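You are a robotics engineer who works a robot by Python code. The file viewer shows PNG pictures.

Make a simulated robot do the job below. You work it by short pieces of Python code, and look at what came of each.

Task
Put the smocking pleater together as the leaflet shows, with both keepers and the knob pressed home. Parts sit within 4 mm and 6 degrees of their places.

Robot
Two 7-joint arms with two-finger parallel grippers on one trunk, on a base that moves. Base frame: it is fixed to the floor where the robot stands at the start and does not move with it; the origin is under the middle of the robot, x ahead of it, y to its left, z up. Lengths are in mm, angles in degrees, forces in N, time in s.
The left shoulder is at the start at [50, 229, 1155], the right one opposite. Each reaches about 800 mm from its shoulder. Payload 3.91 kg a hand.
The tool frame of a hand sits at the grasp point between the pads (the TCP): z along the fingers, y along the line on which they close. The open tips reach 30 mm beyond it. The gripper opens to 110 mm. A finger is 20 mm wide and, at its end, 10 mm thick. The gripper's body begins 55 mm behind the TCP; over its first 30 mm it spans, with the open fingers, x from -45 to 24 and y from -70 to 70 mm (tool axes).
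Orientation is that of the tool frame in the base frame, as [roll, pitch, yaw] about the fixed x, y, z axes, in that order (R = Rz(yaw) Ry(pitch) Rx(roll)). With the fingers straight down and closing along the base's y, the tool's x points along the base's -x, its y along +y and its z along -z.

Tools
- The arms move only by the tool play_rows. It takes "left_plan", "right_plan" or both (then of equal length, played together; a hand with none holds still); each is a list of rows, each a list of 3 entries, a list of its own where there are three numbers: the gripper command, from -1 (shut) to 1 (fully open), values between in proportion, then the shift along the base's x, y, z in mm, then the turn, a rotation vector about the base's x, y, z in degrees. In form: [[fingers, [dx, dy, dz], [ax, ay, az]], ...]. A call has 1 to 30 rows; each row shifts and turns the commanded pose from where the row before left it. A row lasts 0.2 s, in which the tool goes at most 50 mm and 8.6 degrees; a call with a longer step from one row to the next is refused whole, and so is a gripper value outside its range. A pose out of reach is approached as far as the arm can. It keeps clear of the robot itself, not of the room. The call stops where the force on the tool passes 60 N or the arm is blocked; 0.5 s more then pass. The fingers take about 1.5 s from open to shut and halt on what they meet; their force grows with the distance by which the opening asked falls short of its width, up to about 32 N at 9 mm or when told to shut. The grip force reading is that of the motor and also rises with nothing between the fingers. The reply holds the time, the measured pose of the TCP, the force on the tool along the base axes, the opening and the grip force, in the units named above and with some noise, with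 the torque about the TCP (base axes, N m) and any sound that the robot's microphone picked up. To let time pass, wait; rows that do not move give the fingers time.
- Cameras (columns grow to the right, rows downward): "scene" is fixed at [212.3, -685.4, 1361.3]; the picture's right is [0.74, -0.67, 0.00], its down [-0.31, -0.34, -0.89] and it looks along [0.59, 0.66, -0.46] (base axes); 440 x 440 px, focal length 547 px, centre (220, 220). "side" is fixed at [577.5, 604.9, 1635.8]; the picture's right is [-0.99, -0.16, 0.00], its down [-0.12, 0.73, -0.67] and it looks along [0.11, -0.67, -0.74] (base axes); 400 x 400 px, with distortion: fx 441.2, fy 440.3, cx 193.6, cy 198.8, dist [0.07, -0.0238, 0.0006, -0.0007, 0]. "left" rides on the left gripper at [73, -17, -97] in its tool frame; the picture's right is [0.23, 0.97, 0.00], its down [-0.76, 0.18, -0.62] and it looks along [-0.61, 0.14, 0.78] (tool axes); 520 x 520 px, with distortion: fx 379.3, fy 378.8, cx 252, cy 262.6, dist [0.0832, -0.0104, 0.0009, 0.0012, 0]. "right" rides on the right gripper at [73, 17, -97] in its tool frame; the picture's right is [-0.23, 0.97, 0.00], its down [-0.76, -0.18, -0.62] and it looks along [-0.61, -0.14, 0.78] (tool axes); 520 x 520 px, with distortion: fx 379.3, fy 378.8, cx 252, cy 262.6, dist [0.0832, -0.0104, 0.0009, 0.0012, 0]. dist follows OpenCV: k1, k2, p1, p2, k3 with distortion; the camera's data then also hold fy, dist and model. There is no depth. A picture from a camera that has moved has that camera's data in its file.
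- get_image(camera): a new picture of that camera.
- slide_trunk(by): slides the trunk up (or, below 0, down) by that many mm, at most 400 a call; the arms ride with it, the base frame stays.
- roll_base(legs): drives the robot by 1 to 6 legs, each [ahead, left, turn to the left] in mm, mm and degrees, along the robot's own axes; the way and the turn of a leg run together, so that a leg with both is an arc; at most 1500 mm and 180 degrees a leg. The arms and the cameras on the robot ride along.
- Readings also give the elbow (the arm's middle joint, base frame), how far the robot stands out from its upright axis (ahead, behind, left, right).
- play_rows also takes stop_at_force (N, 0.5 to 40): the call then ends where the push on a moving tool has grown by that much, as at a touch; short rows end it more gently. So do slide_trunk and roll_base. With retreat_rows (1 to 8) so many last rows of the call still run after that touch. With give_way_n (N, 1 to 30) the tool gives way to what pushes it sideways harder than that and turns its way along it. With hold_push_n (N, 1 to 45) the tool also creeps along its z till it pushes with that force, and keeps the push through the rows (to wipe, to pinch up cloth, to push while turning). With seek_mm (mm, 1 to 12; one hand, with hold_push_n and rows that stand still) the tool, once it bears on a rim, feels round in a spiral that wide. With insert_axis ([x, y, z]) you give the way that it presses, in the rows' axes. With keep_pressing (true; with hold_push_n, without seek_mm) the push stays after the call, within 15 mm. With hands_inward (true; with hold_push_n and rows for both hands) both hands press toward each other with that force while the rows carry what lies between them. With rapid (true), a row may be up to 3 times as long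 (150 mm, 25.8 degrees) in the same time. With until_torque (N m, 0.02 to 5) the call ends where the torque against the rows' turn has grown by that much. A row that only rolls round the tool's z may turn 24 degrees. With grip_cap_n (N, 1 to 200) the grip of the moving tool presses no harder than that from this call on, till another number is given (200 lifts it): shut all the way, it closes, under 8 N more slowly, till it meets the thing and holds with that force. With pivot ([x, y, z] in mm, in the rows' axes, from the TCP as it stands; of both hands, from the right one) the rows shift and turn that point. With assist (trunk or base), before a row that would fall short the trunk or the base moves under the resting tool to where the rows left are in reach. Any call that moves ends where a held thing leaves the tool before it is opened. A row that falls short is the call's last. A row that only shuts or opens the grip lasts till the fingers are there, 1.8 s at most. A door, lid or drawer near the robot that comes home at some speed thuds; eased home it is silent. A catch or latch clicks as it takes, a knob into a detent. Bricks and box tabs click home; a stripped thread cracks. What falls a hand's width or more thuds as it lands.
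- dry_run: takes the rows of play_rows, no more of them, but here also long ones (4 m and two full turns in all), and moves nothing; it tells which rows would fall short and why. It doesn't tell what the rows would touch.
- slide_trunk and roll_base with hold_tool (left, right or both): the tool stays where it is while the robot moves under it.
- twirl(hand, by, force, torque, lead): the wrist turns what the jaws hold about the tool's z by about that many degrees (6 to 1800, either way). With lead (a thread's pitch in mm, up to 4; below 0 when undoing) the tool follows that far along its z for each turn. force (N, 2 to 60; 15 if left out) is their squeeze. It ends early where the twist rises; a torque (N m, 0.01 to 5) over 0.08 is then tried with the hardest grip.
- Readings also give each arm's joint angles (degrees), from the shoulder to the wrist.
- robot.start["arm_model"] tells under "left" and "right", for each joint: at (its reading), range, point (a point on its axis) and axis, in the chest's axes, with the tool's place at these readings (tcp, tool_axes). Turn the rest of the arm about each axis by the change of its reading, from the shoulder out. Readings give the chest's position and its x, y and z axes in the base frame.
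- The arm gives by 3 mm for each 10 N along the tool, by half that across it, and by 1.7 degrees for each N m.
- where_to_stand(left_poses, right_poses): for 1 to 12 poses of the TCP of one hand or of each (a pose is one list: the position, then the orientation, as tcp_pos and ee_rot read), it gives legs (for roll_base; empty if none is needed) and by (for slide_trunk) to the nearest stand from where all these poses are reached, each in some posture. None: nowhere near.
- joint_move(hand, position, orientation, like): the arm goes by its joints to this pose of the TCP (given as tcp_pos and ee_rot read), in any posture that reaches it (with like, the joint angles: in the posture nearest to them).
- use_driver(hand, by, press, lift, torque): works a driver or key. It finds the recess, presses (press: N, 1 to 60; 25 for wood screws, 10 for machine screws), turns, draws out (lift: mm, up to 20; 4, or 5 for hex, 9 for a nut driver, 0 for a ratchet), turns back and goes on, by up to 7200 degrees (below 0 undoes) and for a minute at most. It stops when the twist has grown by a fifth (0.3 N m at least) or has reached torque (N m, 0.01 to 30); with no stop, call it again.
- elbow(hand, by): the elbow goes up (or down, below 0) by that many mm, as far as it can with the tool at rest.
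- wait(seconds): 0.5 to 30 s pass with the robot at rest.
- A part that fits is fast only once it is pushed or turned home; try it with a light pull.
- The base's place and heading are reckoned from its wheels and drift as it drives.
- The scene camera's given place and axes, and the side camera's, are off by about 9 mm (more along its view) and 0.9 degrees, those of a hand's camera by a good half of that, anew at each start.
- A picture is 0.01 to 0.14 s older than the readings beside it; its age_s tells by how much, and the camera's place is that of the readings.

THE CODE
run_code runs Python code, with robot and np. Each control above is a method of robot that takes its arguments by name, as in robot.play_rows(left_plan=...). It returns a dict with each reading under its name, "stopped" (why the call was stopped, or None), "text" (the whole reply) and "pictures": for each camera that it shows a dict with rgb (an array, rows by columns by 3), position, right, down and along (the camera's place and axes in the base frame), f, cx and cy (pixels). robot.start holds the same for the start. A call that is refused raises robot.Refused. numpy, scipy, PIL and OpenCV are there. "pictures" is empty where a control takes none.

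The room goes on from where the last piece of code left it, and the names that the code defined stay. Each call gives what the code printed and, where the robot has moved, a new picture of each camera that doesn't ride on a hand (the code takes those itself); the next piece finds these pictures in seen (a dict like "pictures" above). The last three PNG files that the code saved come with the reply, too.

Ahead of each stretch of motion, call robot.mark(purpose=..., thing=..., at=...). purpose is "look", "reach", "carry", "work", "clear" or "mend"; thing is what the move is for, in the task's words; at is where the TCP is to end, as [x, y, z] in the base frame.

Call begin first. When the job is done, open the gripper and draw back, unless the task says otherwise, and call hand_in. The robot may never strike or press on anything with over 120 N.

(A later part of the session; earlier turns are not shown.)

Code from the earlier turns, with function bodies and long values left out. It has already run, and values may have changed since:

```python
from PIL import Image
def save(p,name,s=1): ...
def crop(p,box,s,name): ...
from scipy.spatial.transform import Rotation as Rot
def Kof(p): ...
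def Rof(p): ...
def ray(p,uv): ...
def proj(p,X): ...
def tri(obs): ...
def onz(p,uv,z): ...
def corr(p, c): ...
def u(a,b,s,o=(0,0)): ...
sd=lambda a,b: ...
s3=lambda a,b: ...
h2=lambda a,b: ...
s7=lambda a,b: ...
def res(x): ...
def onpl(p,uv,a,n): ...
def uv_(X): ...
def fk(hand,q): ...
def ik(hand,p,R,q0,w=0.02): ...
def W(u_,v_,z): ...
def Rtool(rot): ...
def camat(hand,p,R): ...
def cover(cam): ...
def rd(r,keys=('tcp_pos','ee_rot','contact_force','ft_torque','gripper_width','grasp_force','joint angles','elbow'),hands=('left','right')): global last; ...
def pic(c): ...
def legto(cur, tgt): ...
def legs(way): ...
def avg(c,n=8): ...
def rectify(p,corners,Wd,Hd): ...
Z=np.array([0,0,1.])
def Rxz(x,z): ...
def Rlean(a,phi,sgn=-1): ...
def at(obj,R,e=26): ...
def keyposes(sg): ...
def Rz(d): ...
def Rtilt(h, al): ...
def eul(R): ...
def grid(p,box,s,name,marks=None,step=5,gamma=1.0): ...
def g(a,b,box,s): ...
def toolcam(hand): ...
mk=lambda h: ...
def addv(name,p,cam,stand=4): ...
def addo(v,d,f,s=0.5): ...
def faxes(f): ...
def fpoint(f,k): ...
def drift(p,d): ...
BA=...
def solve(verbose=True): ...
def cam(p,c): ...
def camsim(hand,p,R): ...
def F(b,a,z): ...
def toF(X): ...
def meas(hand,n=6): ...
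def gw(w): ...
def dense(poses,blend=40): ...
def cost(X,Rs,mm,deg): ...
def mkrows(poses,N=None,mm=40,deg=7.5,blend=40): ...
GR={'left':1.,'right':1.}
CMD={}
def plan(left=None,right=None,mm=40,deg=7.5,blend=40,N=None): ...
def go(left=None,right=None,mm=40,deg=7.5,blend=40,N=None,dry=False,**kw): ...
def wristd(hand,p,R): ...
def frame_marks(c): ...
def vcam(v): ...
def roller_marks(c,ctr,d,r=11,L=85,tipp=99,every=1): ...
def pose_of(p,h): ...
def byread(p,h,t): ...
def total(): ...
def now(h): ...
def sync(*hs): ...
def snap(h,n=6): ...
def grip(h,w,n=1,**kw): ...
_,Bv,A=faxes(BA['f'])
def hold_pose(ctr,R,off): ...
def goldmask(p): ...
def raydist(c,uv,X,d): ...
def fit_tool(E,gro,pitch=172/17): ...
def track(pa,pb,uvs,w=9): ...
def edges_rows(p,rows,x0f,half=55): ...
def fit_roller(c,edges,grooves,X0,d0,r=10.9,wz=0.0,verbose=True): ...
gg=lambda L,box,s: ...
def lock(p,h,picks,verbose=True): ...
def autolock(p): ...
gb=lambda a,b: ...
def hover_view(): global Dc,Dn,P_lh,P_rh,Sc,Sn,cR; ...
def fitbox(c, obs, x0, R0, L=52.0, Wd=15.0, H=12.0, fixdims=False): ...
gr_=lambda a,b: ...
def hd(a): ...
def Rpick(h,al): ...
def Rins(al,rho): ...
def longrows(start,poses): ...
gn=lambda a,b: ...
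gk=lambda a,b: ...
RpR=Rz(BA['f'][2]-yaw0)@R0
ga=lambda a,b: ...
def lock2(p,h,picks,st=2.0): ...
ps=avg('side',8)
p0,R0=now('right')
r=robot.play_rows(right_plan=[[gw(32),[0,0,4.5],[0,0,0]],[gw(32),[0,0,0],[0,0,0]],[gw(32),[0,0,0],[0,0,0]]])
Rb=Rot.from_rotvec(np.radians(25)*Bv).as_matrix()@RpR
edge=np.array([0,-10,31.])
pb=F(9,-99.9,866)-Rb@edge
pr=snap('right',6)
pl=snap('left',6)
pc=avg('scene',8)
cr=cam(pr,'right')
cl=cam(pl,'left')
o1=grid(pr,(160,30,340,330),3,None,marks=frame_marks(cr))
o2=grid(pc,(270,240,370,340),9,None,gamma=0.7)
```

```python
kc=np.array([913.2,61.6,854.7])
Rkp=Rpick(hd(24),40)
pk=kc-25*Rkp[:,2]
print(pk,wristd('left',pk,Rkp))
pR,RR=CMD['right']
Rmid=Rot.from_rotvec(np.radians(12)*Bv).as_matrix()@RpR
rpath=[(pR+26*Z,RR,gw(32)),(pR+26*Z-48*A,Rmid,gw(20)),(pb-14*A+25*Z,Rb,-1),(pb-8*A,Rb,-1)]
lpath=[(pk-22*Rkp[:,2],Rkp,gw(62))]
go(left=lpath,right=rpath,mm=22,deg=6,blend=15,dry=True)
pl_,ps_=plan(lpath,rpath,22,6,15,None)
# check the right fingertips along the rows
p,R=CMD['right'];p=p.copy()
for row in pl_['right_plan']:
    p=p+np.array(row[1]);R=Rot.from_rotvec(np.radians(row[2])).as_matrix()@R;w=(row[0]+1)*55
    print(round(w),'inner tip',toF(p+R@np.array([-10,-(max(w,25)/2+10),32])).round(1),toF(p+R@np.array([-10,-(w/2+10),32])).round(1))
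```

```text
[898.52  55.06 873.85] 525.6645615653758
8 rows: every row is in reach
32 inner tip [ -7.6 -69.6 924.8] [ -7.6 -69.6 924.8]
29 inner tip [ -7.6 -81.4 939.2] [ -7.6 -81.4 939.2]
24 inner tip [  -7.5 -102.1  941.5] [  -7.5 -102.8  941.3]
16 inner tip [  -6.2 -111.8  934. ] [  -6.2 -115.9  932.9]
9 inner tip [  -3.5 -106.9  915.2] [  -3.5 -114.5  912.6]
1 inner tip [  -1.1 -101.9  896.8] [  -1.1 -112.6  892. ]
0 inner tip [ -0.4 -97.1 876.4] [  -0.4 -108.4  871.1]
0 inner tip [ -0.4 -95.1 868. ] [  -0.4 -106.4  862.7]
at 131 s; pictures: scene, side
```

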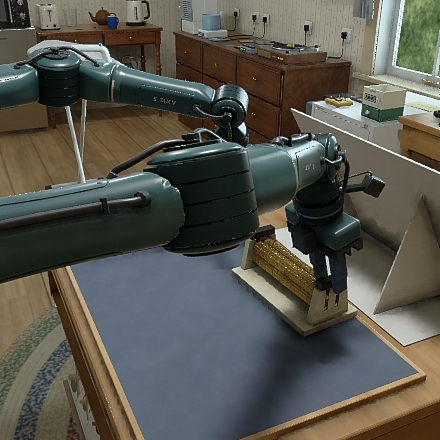

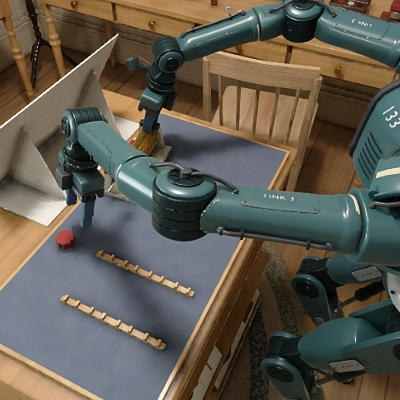

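```python
rpath=[(pR+30*Z,RR,gw(32)),(pR+28*Z-48*A,Rmid,gw(6)),(pb-15*A+28*Z,Rb,-1),(pb-9*A,Rb,-1)]
robot.mark(purpose='reach',thing='knob (left hand); frame, to steady it (right hand)',at=pk.tolist())
r=go(left=lpath,right=rpath,N=11,blend=15)
pr=snap('right',6);pl=snap('left',6);pc=avg('scene',8);ps=avg('side',8)
cr=cam(pr,'right');cl=cam(pl,'left');cc=cam(pc,'scene');cs=cam(ps,'side')
o1=grid(pr,(60,30,360,330),3,None,marks=frame_marks(cr))
o2=grid(pc,(280,240,380,340),9,None,gamma=0.7)
Image.fromarray(np.hstack([o1,o2])).save('a.png')
ring=lambda c,z,rr=20,k=(913.2,61.6):[proj(c,np.array([k[0]+rr*np.cos(t),k[1]+rr*np.sin(t),z])) for t in np.linspace(0,2*np.pi,20,endpoint=False)]
o1=grid(pl,(110,80,410,380),3,None,marks=ring(cl,863.5));o2=grid(ps,(30,180,130,280),9,None)
Image.fromarray(np.hstack([o1,o2])).save('b.png')
```

```text
t 133.9 stopped None base [197.8, -7.8, -18.4] out [727.0, 295.0, 434.0, 373.0] chest [197.7, -9.1, 1163.6]
left {'tcp_pos': [884.8, 47.2, 889.5], 'ee_rot': [-179.8, 40.1, -155.7], 'contact_force': [0.0, 1.2, 0.2], 'ft_torque': [-0.01, 0.01, 0.01], 'gripper_width': 61.8, 'grasp_force': 0.0, 'joint angles': [92.9, 28.0, -120.1, 74.1, -122.9, 66.9, -75.2], 'elbow': [627.4, 226.2, 1167.1]}
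right {'tcp_pos': [784.3, -312.8, 888.7], 'ee_rot': [-154.6, -13.7, -19.3], 'contact_force': [0.3, 0.5, -1.3], 'ft_torque': [0.04, -0.01, -0.01], 'gripper_width': 0.2, 'grasp_force': 24.2, 'joint angles': [80.9, 18.9, -94.3, 48.2, 106.8, -55.7, -159.9], 'elbow': [426.3, -411.3, 1114.6]}
left off target [-0.8 -2.1 -1.2] [-0.1  -0.15  0.17]
right off target [-1.4  1.5 -0.2] [-0.34  0.17  0.  ]
at 134 s; pictures: scene, side, a.png, b.png
```

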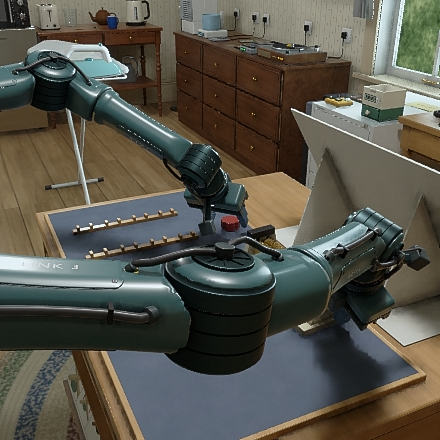

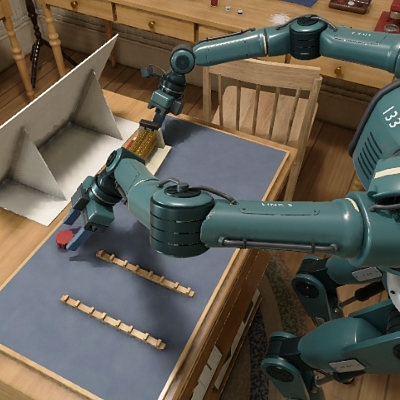

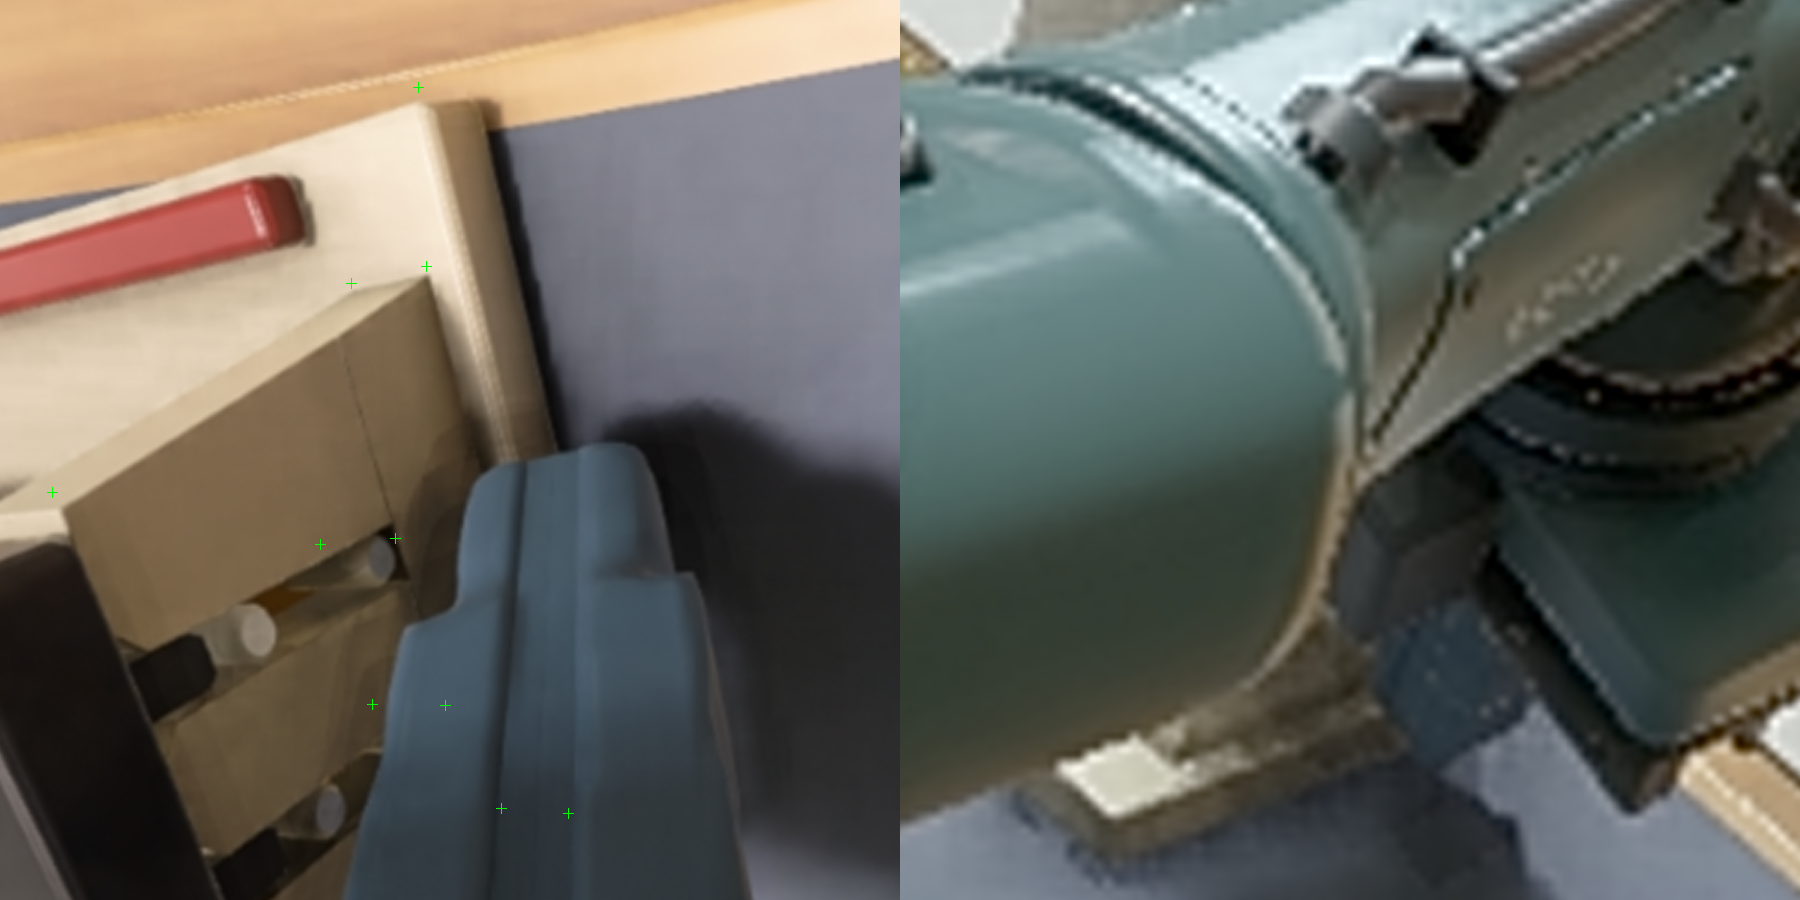

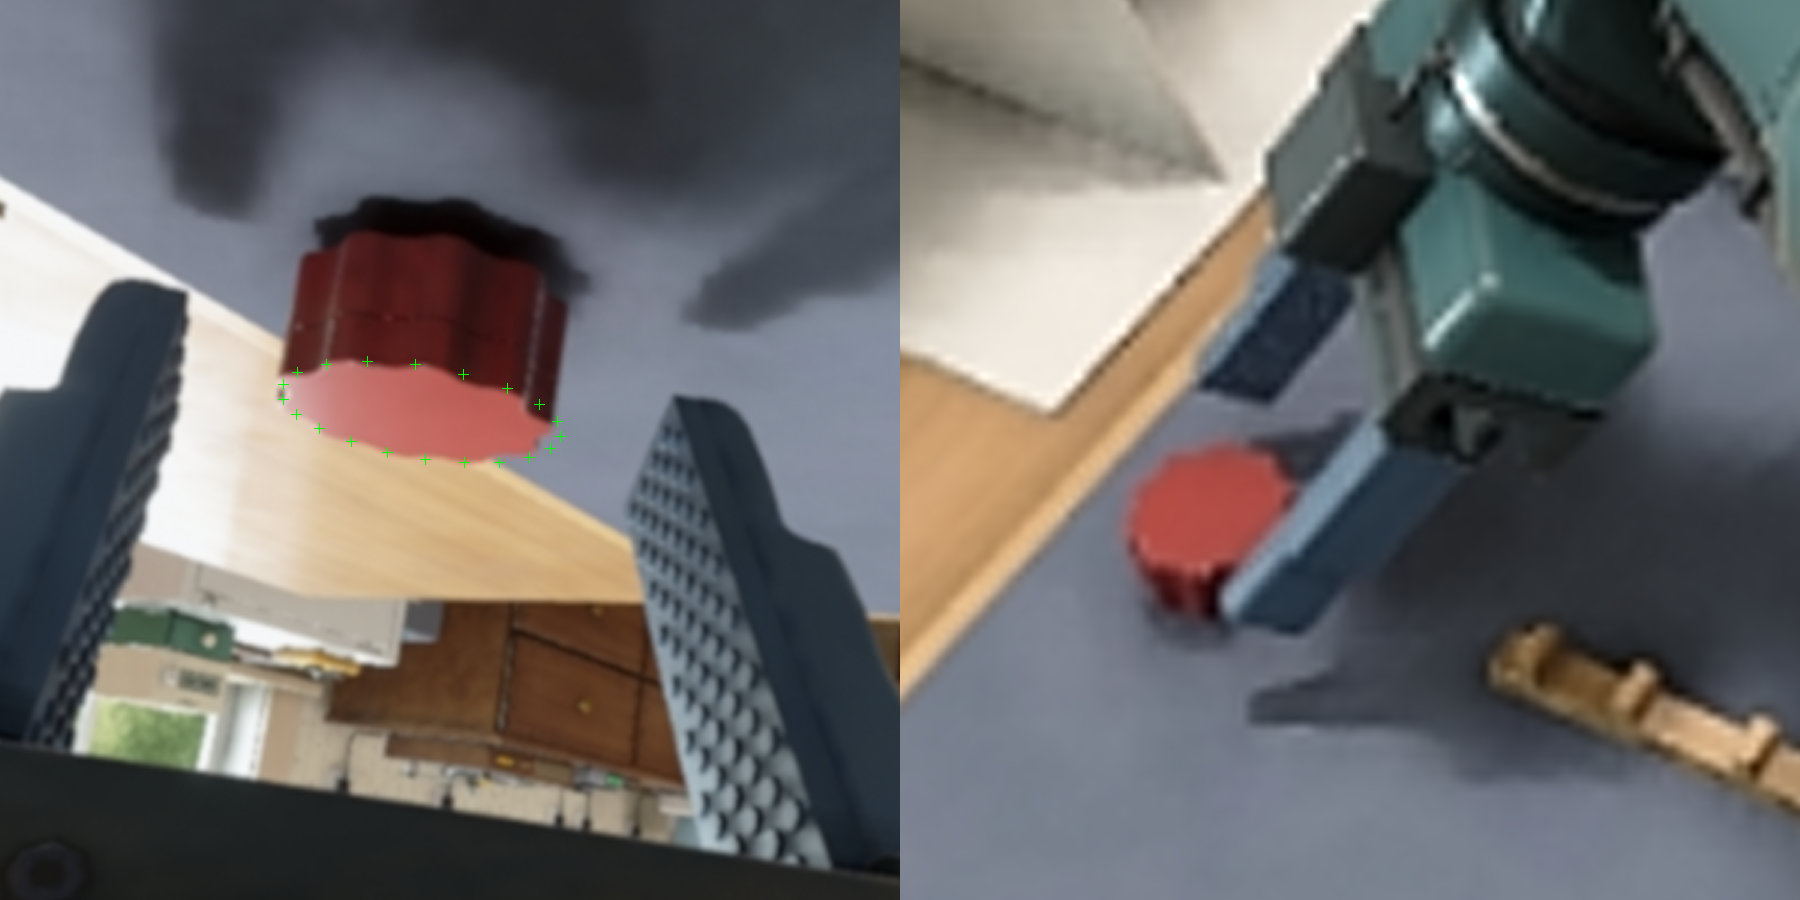

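```python
robot.mark(purpose='reach',thing='knob',at=pk.tolist())
r=go(left=[(pk+np.array([0.5,1.5,0.8]),Rkp,gw(56))],N=3)
pl=snap('left',6);cl=cam(pl,'left')
p,R=now('left');print('knob in tool',R.T@(kc-p))
grid(pl,(110,80,410,380),3,'a.png',marks=ring(cl,863.5));
```

```text
t 134.9 stopped None base [197.8, -7.8, -18.4] out [727.0, 295.0, 429.0, 374.0] chest [197.8, -9.1, 1163.6]
left {'tcp_pos': [899.1, 55.8, 872.9], 'ee_rot': [-179.9, 39.9, -155.7], 'contact_force': [-0.5, 0.6, -0.3], 'ft_torque': [0.02, 0.0, 0.0], 'gripper_width': 56.6, 'grasp_force': 0.1, 'joint angles': [90.5, 27.2, -120.3, 69.3, -123.1, 63.9, -76.9], 'elbow': [627.8, 219.6, 1154.8]}
left off target [ 0.1 -0.8 -1.8] [-0.11  0.06  0.24]
knob in tool [-0.02 -0.47 23.74]
at 135 s; pictures: scene, side, a.png
```

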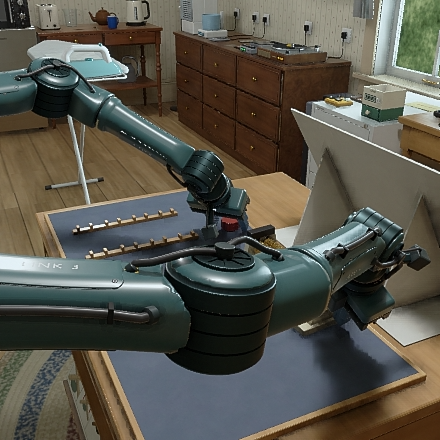

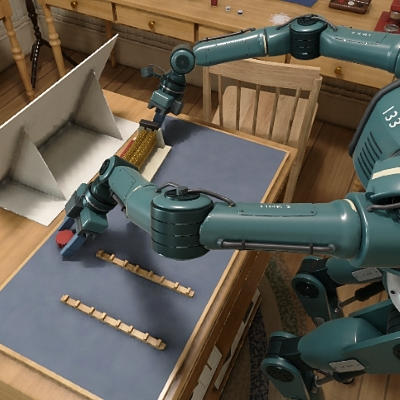

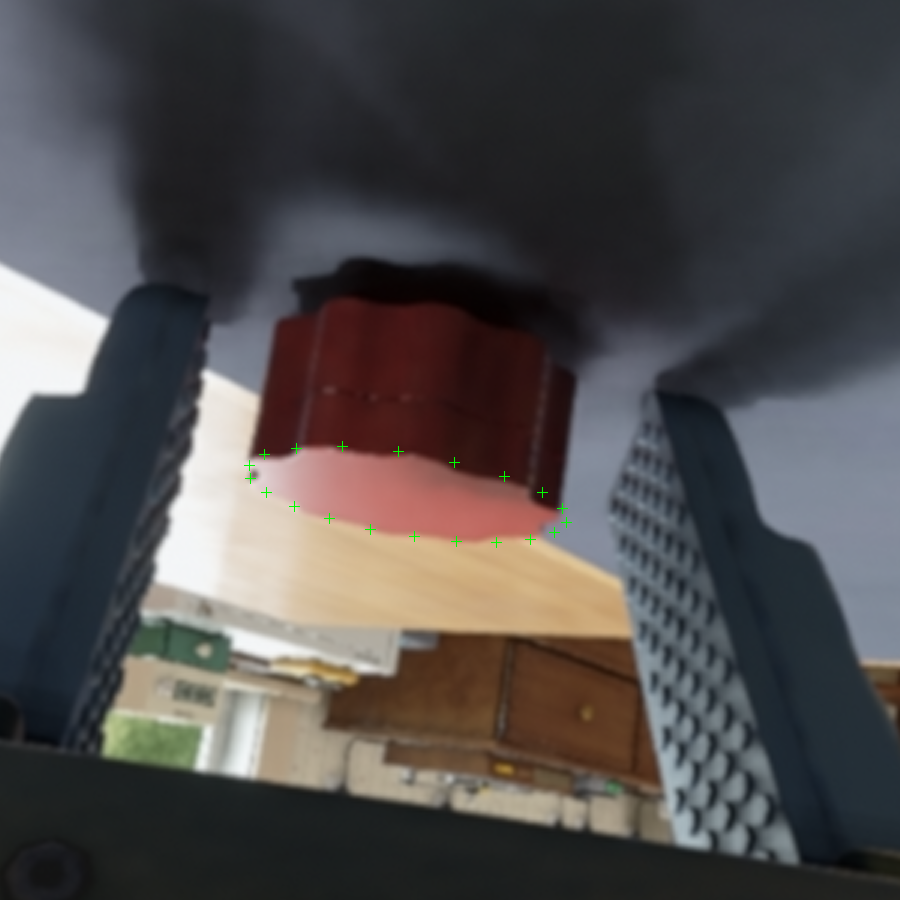

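```python
r=robot.play_rows(left_plan=[[-1,[0,0,0.8],[0,0,0]]]);GR['left']=-1;CMD['left']=(CMD['left'][0]+0.8*Z,CMD['left'][1]);rd(r,hands=('left',))
pl0=pl
pl=snap('left',8);cl=cam(pl,'left');plg=pl
p,R=now('left');print('knob in tool',R.T@(kc-p),R.T@(-Z))
grid(pl,(170,140,330,290),7,'a.png',marks=ring(cl,863.5)+ring(cl,846));
```

```text
t 136.1 stopped None base [197.8, -7.8, -18.4] out [727.0, 295.0, 430.0, 374.0] chest [197.8, -9.1, 1163.6]
left {'tcp_pos': [899.0, 55.9, 874.8], 'ee_rot': [-179.8, 40.0, -155.8], 'contact_force': [0.2, -0.3, -0.1], 'ft_torque': [0.03, 0.0, -0.01], 'gripper_width': 37.5, 'grasp_force': 32.1, 'joint angles': [90.6, 27.3, -120.2, 69.6, -123.1, 64.1, -76.9], 'elbow': [629.5, 223.3, 1158.0]}
knob in tool [ 1.21 -0.53 25.23] [0.64 0.   0.77]
at 136 s; pictures: scene, side, a.png
```

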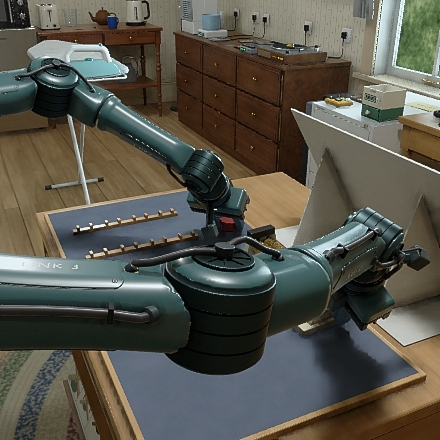

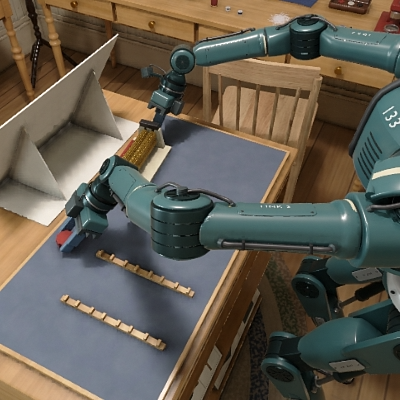

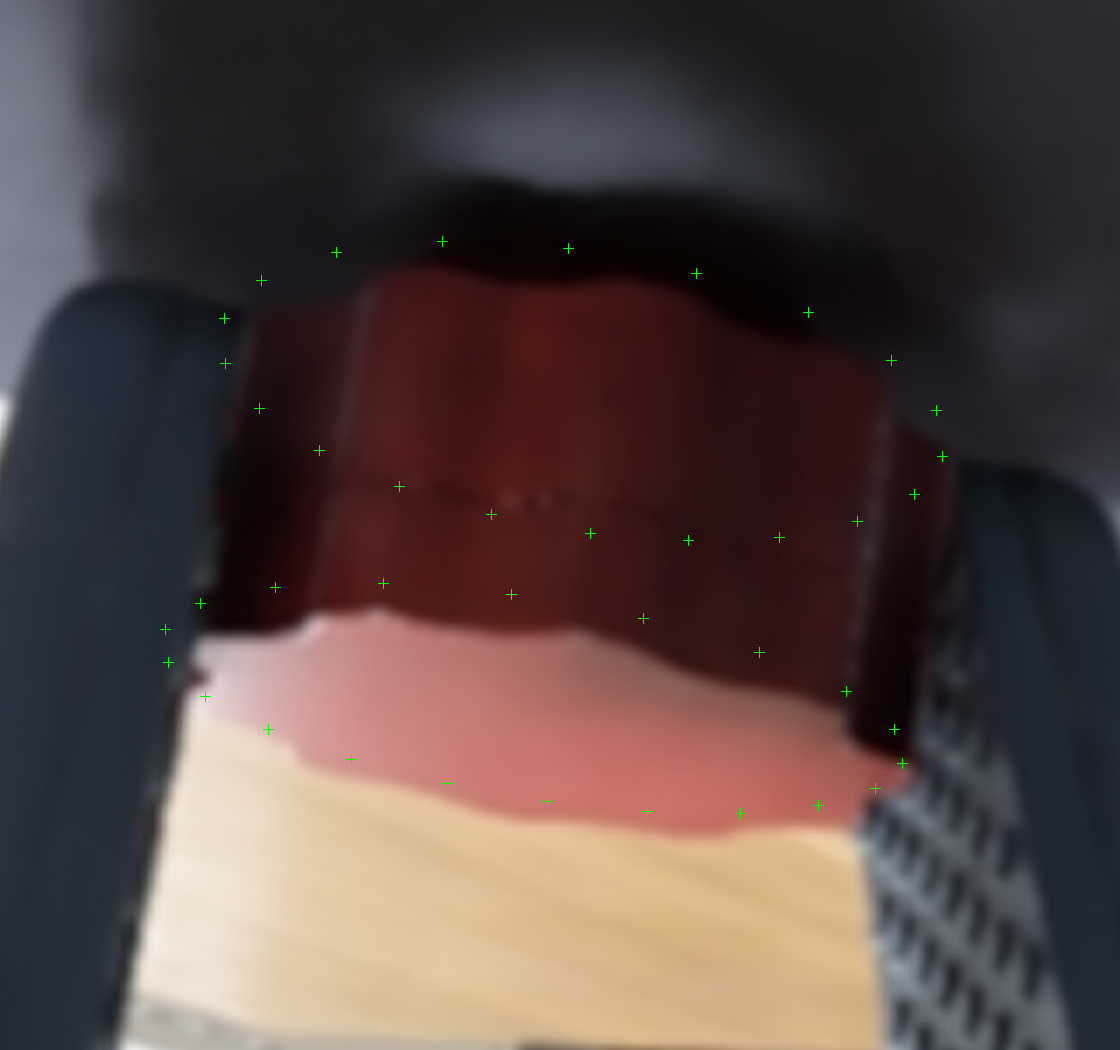

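```python
from scipy.optimize import least_squares
from scipy import ndimage as ndi
def kprof(t,ph,r0=19,am=1): return r0+am*np.cos(10*(t-ph))
def kdraw(c,ctr,ax,u0,ph,r0=19,am=1,hs=(-9,9),n=200):
    v0=np.cross(ax,u0);t=np.linspace(0,2*np.pi,n);r=kprof(t,ph,r0,am)
    return [np.array([proj(c,ctr+h*ax+rr*(np.cos(tt)*u0+np.sin(tt)*v0)) for tt,rr in zip(t,r)]) for h in hs]
c0=cam(pl0,'left');c1=cam(plg,'left')
u0=hd(0)
o1=grid(pl0,(180,160,315,275),7,None,marks=kdraw(c0,kc,Z,u0,np.radians(27)),gamma=0.7)
o2=grid(plg,(180,160,315,275),7,None,marks=kdraw(c1,kc+1.0*Z,Z,u0,np.radians(25)),gamma=0.7)
Image.fromarray(np.hstack([o1,o2])).save('a.png')
```

```text
at 136 s; pictures: a.png
```

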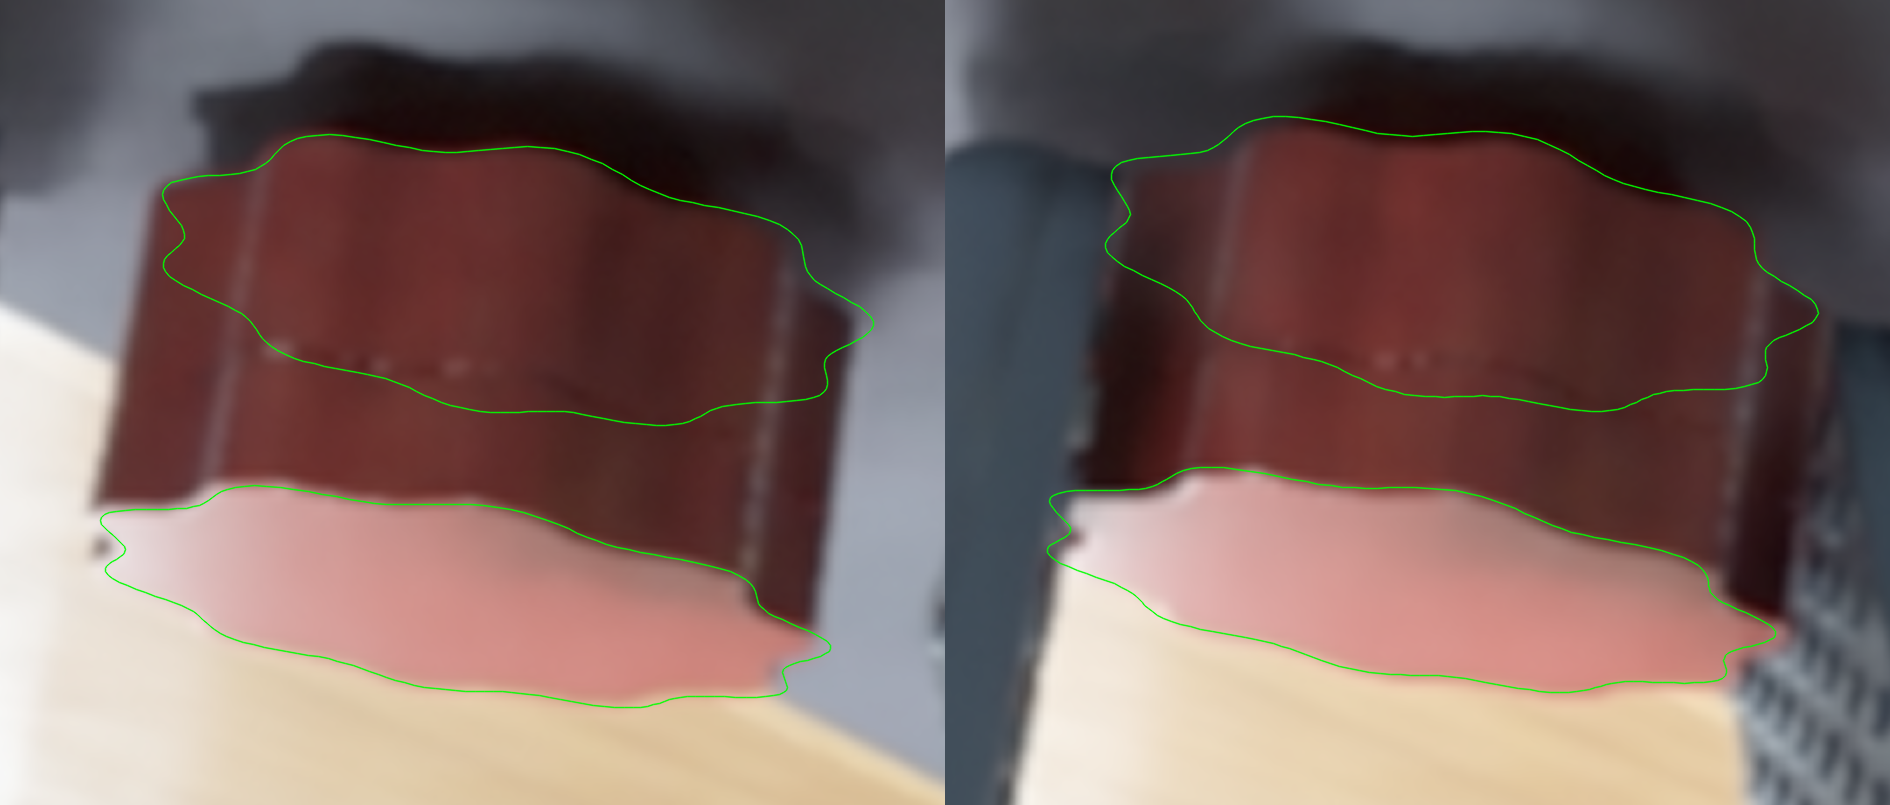

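```python
koff=np.array([0.35,0.1,24.2]);kax=R.T@(-Z)
Ri=Rins(40,15)
pL,RL=CMD['left']
print('rot',np.degrees(np.linalg.norm(Rot.from_matrix(Ri@RL.T).as_rotvec())),'axis err',Ri@kax@Bv,Ri@kax@Z)
rv=Rot.from_matrix(Ri@RL.T).as_rotvec()
Rs=lambda s:Rot.from_rotvec(rv*s).as_matrix()@RL
print(toF(kc))
def kw_(ctr,s): return (hold_pose(ctr,Rs(s),koff),Rs(s),-1)
kpath=[kw_(kc+28*Z,0.04),kw_(F(35,235,905),0.35),kw_(F(20,190,898),0.72),kw_(F(10.8,160,878),0.97),kw_(F(10.8,142,875.3),1)]
go(left=kpath,mm=20,deg=6.5,blend=20,dry=True)
pl_,ps_=plan(kpath,None,20,6.5,20,None)
p,Rr=CMD['left'];p=p.copy()
body=np.array([[x,y,z] for x in(-45,24) for y in(-70,70) for z in(-55,-85)]);camb=np.array([[73+dx,-17+dy,-97+dz] for dx in(-20,25) for dy in(-25,25) for dz in(-25,15)])
for row in pl_['left_plan']:
    p=p+np.array(row[1]);Rr=Rot.from_rotvec(np.radians(row[2])).as_matrix()@Rr
    B_=np.array([toF(p+Rr@q) for q in body]);C_=np.array([toF(p+Rr@q) for q in camb])
    print('knob',toF(p+Rr@koff).round(0),'body zmin %.0f amin %.0f bmax %.0f'%(B_[:,2].min(),B_[:,1].min(),B_[:,0].max()),'cam zmin %.0f amin %.0f b %.0f..%.0f'%(C_[:,2].min(),C_[:,1].min(),C_[:,0].min(),C_[:,0].max()),'wrist',toF(p-190*Rr[:,2]).round(0),round(wristd('left',p,Rr)))
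```

```text
rot 96.13179593393214 axis err -0.002583656408788974 -0.0006891829305695411
[ 41.54 264.26 854.7 ]
17 rows: every row is in reach
knob [ 41. 265. 868.] body zmin 914 amin 158 bmax 72 cam zmin 890 amin 130 b -97..-19 wrist [ -66.  186. 1036.] 523
knob [ 41. 261. 884.] body zmin 931 amin 158 bmax 75 cam zmin 913 amin 128 b -94..-16 wrist [ -61.  191. 1058.] 522
knob [ 40. 256. 888.] body zmin 937 amin 161 bmax 79 cam zmin 930 amin 127 b -90..-12 wrist [ -54.  200. 1073.] 525
knob [ 38. 250. 893.] body zmin 943 amin 164 bmax 82 cam zmin 947 amin 127 b -85..-8 wrist [ -47.  210. 1085.] 529
knob [ 37. 243. 898.] body zmin 949 amin 167 bmax 85 cam zmin 963 amin 128 b -80..-3 wrist [ -41.  221. 1096.] 533
knob [ 35. 236. 901.] body zmin 953 amin 172 bmax 87 cam zmin 977 amin 130 b -76..1 wrist [ -35.  231. 1103.] 537
knob [ 33. 229. 902.] body zmin 955 amin 175 bmax 89 cam zmin 989 amin 131 b -71..5 wrist [ -30.  242. 1106.] 541
knob [ 30. 221. 902.] body zmin 956 amin 177 bmax 90 cam zmin 999 amin 133 b -67..8 wrist [ -26.  253. 1106.] 545
knob [ 27. 213. 901.] body zmin 949 amin 180 bmax 89 cam zmin 1003 amin 135 b -63..11 wrist [ -24.  264. 1102.] 548
knob [ 25. 205. 899.] body zmin 940 amin 183 bmax 89 cam zmin 1005 amin 138 b -59..13 wrist [ -21.  274. 1097.] 551
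knob [ 22. 197. 898.] body zmin 931 amin 187 bmax 88 cam zmin 1005 amin 143 b -55..16 wrist [ -20.  285. 1089.] 554
knob [ 20. 189. 896.] body zmin 921 amin 190 bmax 86 cam zmin 1004 amin 149 b -51..18 wrist [ -19.  294. 1078.] 557
knob [ 17. 180. 891.] body zmin 910 amin 193 bmax 84 cam zmin 1000 amin 154 b -49..20 wrist [ -20.  302. 1064.] 559
knob [ 14. 172. 886.] body zmin 897 amin 196 bmax 81 cam zmin 994 amin 161 b -46..21 wrist [ -21.  309. 1046.] 562
knob [ 12. 164. 881.] body zmin 885 amin 199 bmax 77 cam zmin 987 amin 168 b -43..22 wrist [ -23.  316. 1028.] 565
knob [ 11. 150. 876.] body zmin 875 amin 193 bmax 75 cam zmin 980 amin 166 b -41..23 wrist [ -24.  312. 1012.] 567
knob [ 11. 142. 875.] body zmin 873 amin 187 bmax 74 cam zmin 978 amin 161 b -41..23 wrist [ -25.  306. 1008.] 567
at 136 s; pictures: scene, side
```

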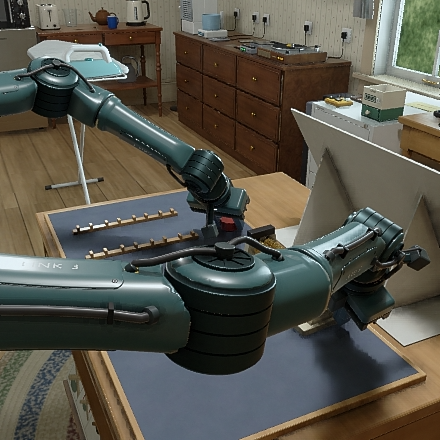

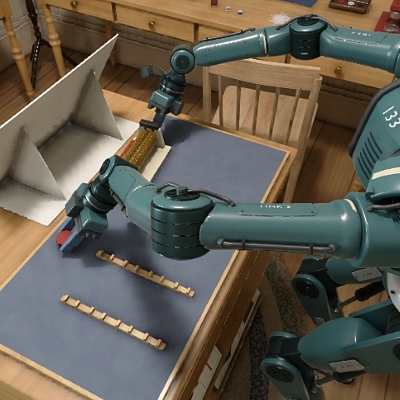

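```python
robot.mark(purpose='carry',thing='knob',at=kpath[-1][0].tolist())
r=go(left=kpath,mm=20,deg=6.0,blend=20)
pl=snap('left',8);cl=cam(pl,'left');pc=avg('scene',8);ps=avg('side',8)
p,R=now('left');print('knob in frame',toF(p+R@koff),(R@kax)@Bv,(R@kax)@Z)
shaft=lambda c:[np.array([proj(c,F(10.8+s*2.8,a,875.3)) for a in(99.9,119.5)]) for s in(-1,1)]
o1=grid(pl,(130,20,370,300),4,None,marks=frame_marks(cl)+shaft(cl),gamma=0.8)
Image.fromarray(o1).save('a.png')
o1=grid(ps,(60,110,180,230),7,None,gamma=0.8);o2=grid(pc,(190,170,310,290),7,None,gamma=0.8)
Image.fromarray(np.hstack([o1,o2])).save('b.png')
```

```text
t 140.4 stopped None base [197.8, -7.8, -18.4] out [727.0, 295.0, 454.0, 374.0] chest [197.7, -9.1, 1163.6]
left {'tcp_pos': [856.7, -32.8, 890.7], 'ee_rot': [-157.2, -47.9, -120.1], 'contact_force': [0.6, -0.1, 0.0], 'ft_torque': [0.0, 0.01, 0.0], 'gripper_width': 37.5, 'grasp_force': 31.9, 'joint angles': [68.4, 35.0, -77.2, 51.5, -52.7, 57.1, -96.2], 'elbow': [606.9, 265.7, 1070.8]}
left off target [ 0.3 -1.2  0.6] [-0.21 -0.01  0.02]
knob in frame [ 11.33 140.85 875.98] -0.002299019433925516 0.002793725826123359
at 140 s; pictures: scene, side, a.png, b.png
```

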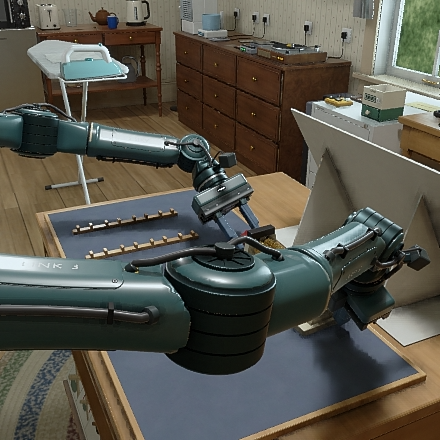

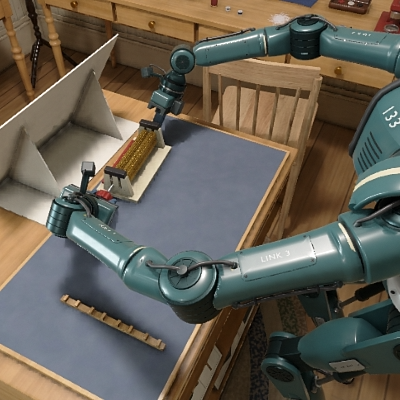

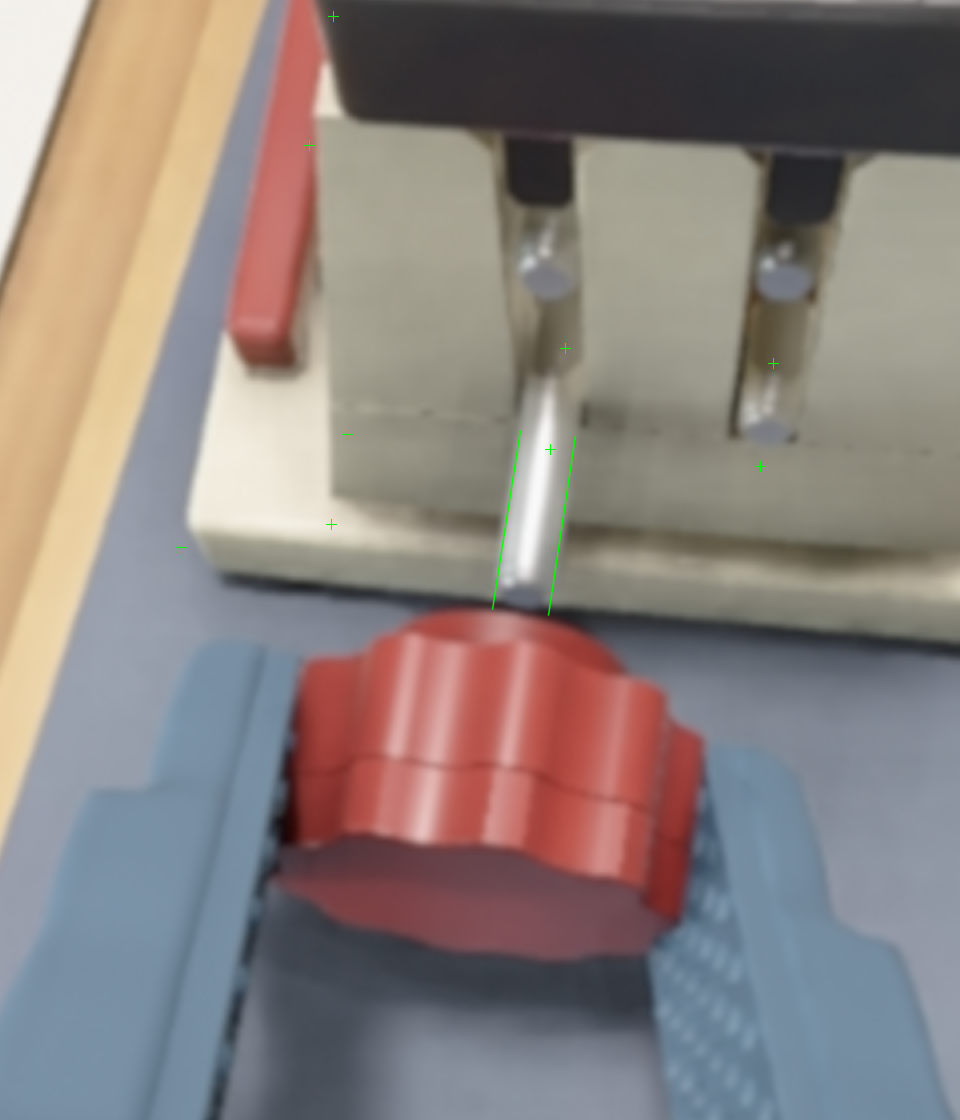

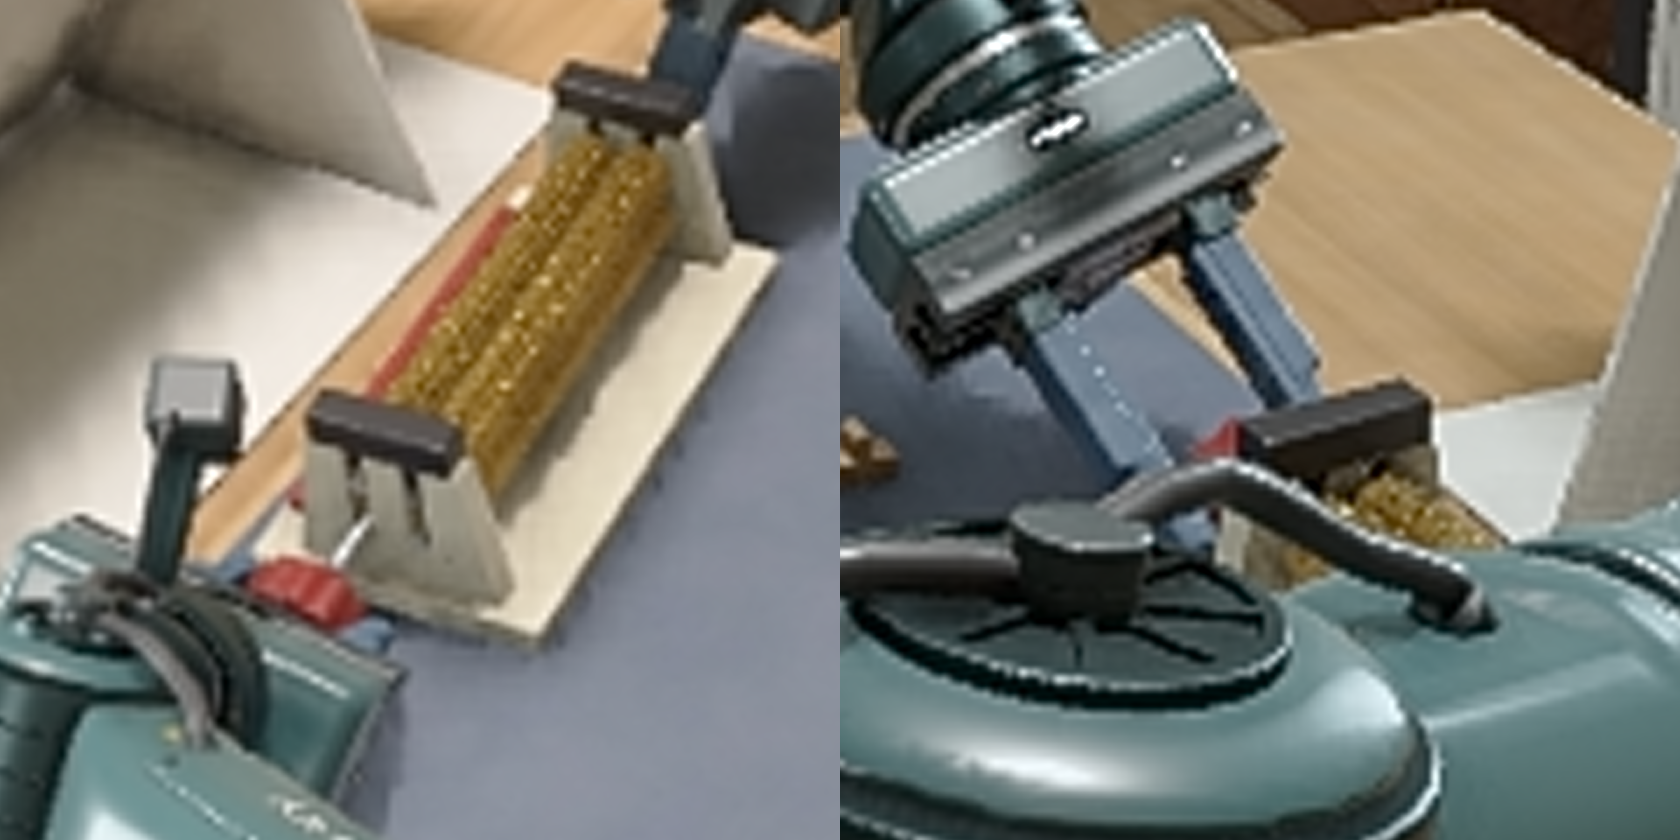

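```python
grid(pl,(160,20,460,200),6,'a.png',marks=frame_marks(cl),gamma=0.8)
for k in ['tFLo','tNLo','fFLo','fNLo','pFL','pNL','sFLo','sNLo']: print(k,toF(fpoint(BA['f'],k)).round(1),((proj(cl,fpoint(BA['f'],k))-[160,20])*6).round())
grid(pl,(0,0,520,520),2,'b.png');
```

```text
tFLo [ 27.9  99.9 911.3] [[284. 218.]]
tNLo [-27.9  99.9 911.3] [[1391.  277.]]
fFLo [ 37.4  99.9 853.1] [[316. 785.]]
fNLo [-37.4  99.9 853.1] [[1304.  870.]]
pFL [ 54.7 104.8 853.1] [[ 91. 821.]]
pNL [-54.7 104.8 853.1] [[1548.  951.]]
sFLo [ 10.7  99.9 872.4] [[645. 674.]]
sNLo [-10.7  99.9 872.4] [[960. 699.]]
at 140 s; pictures: a.png, b.png
```

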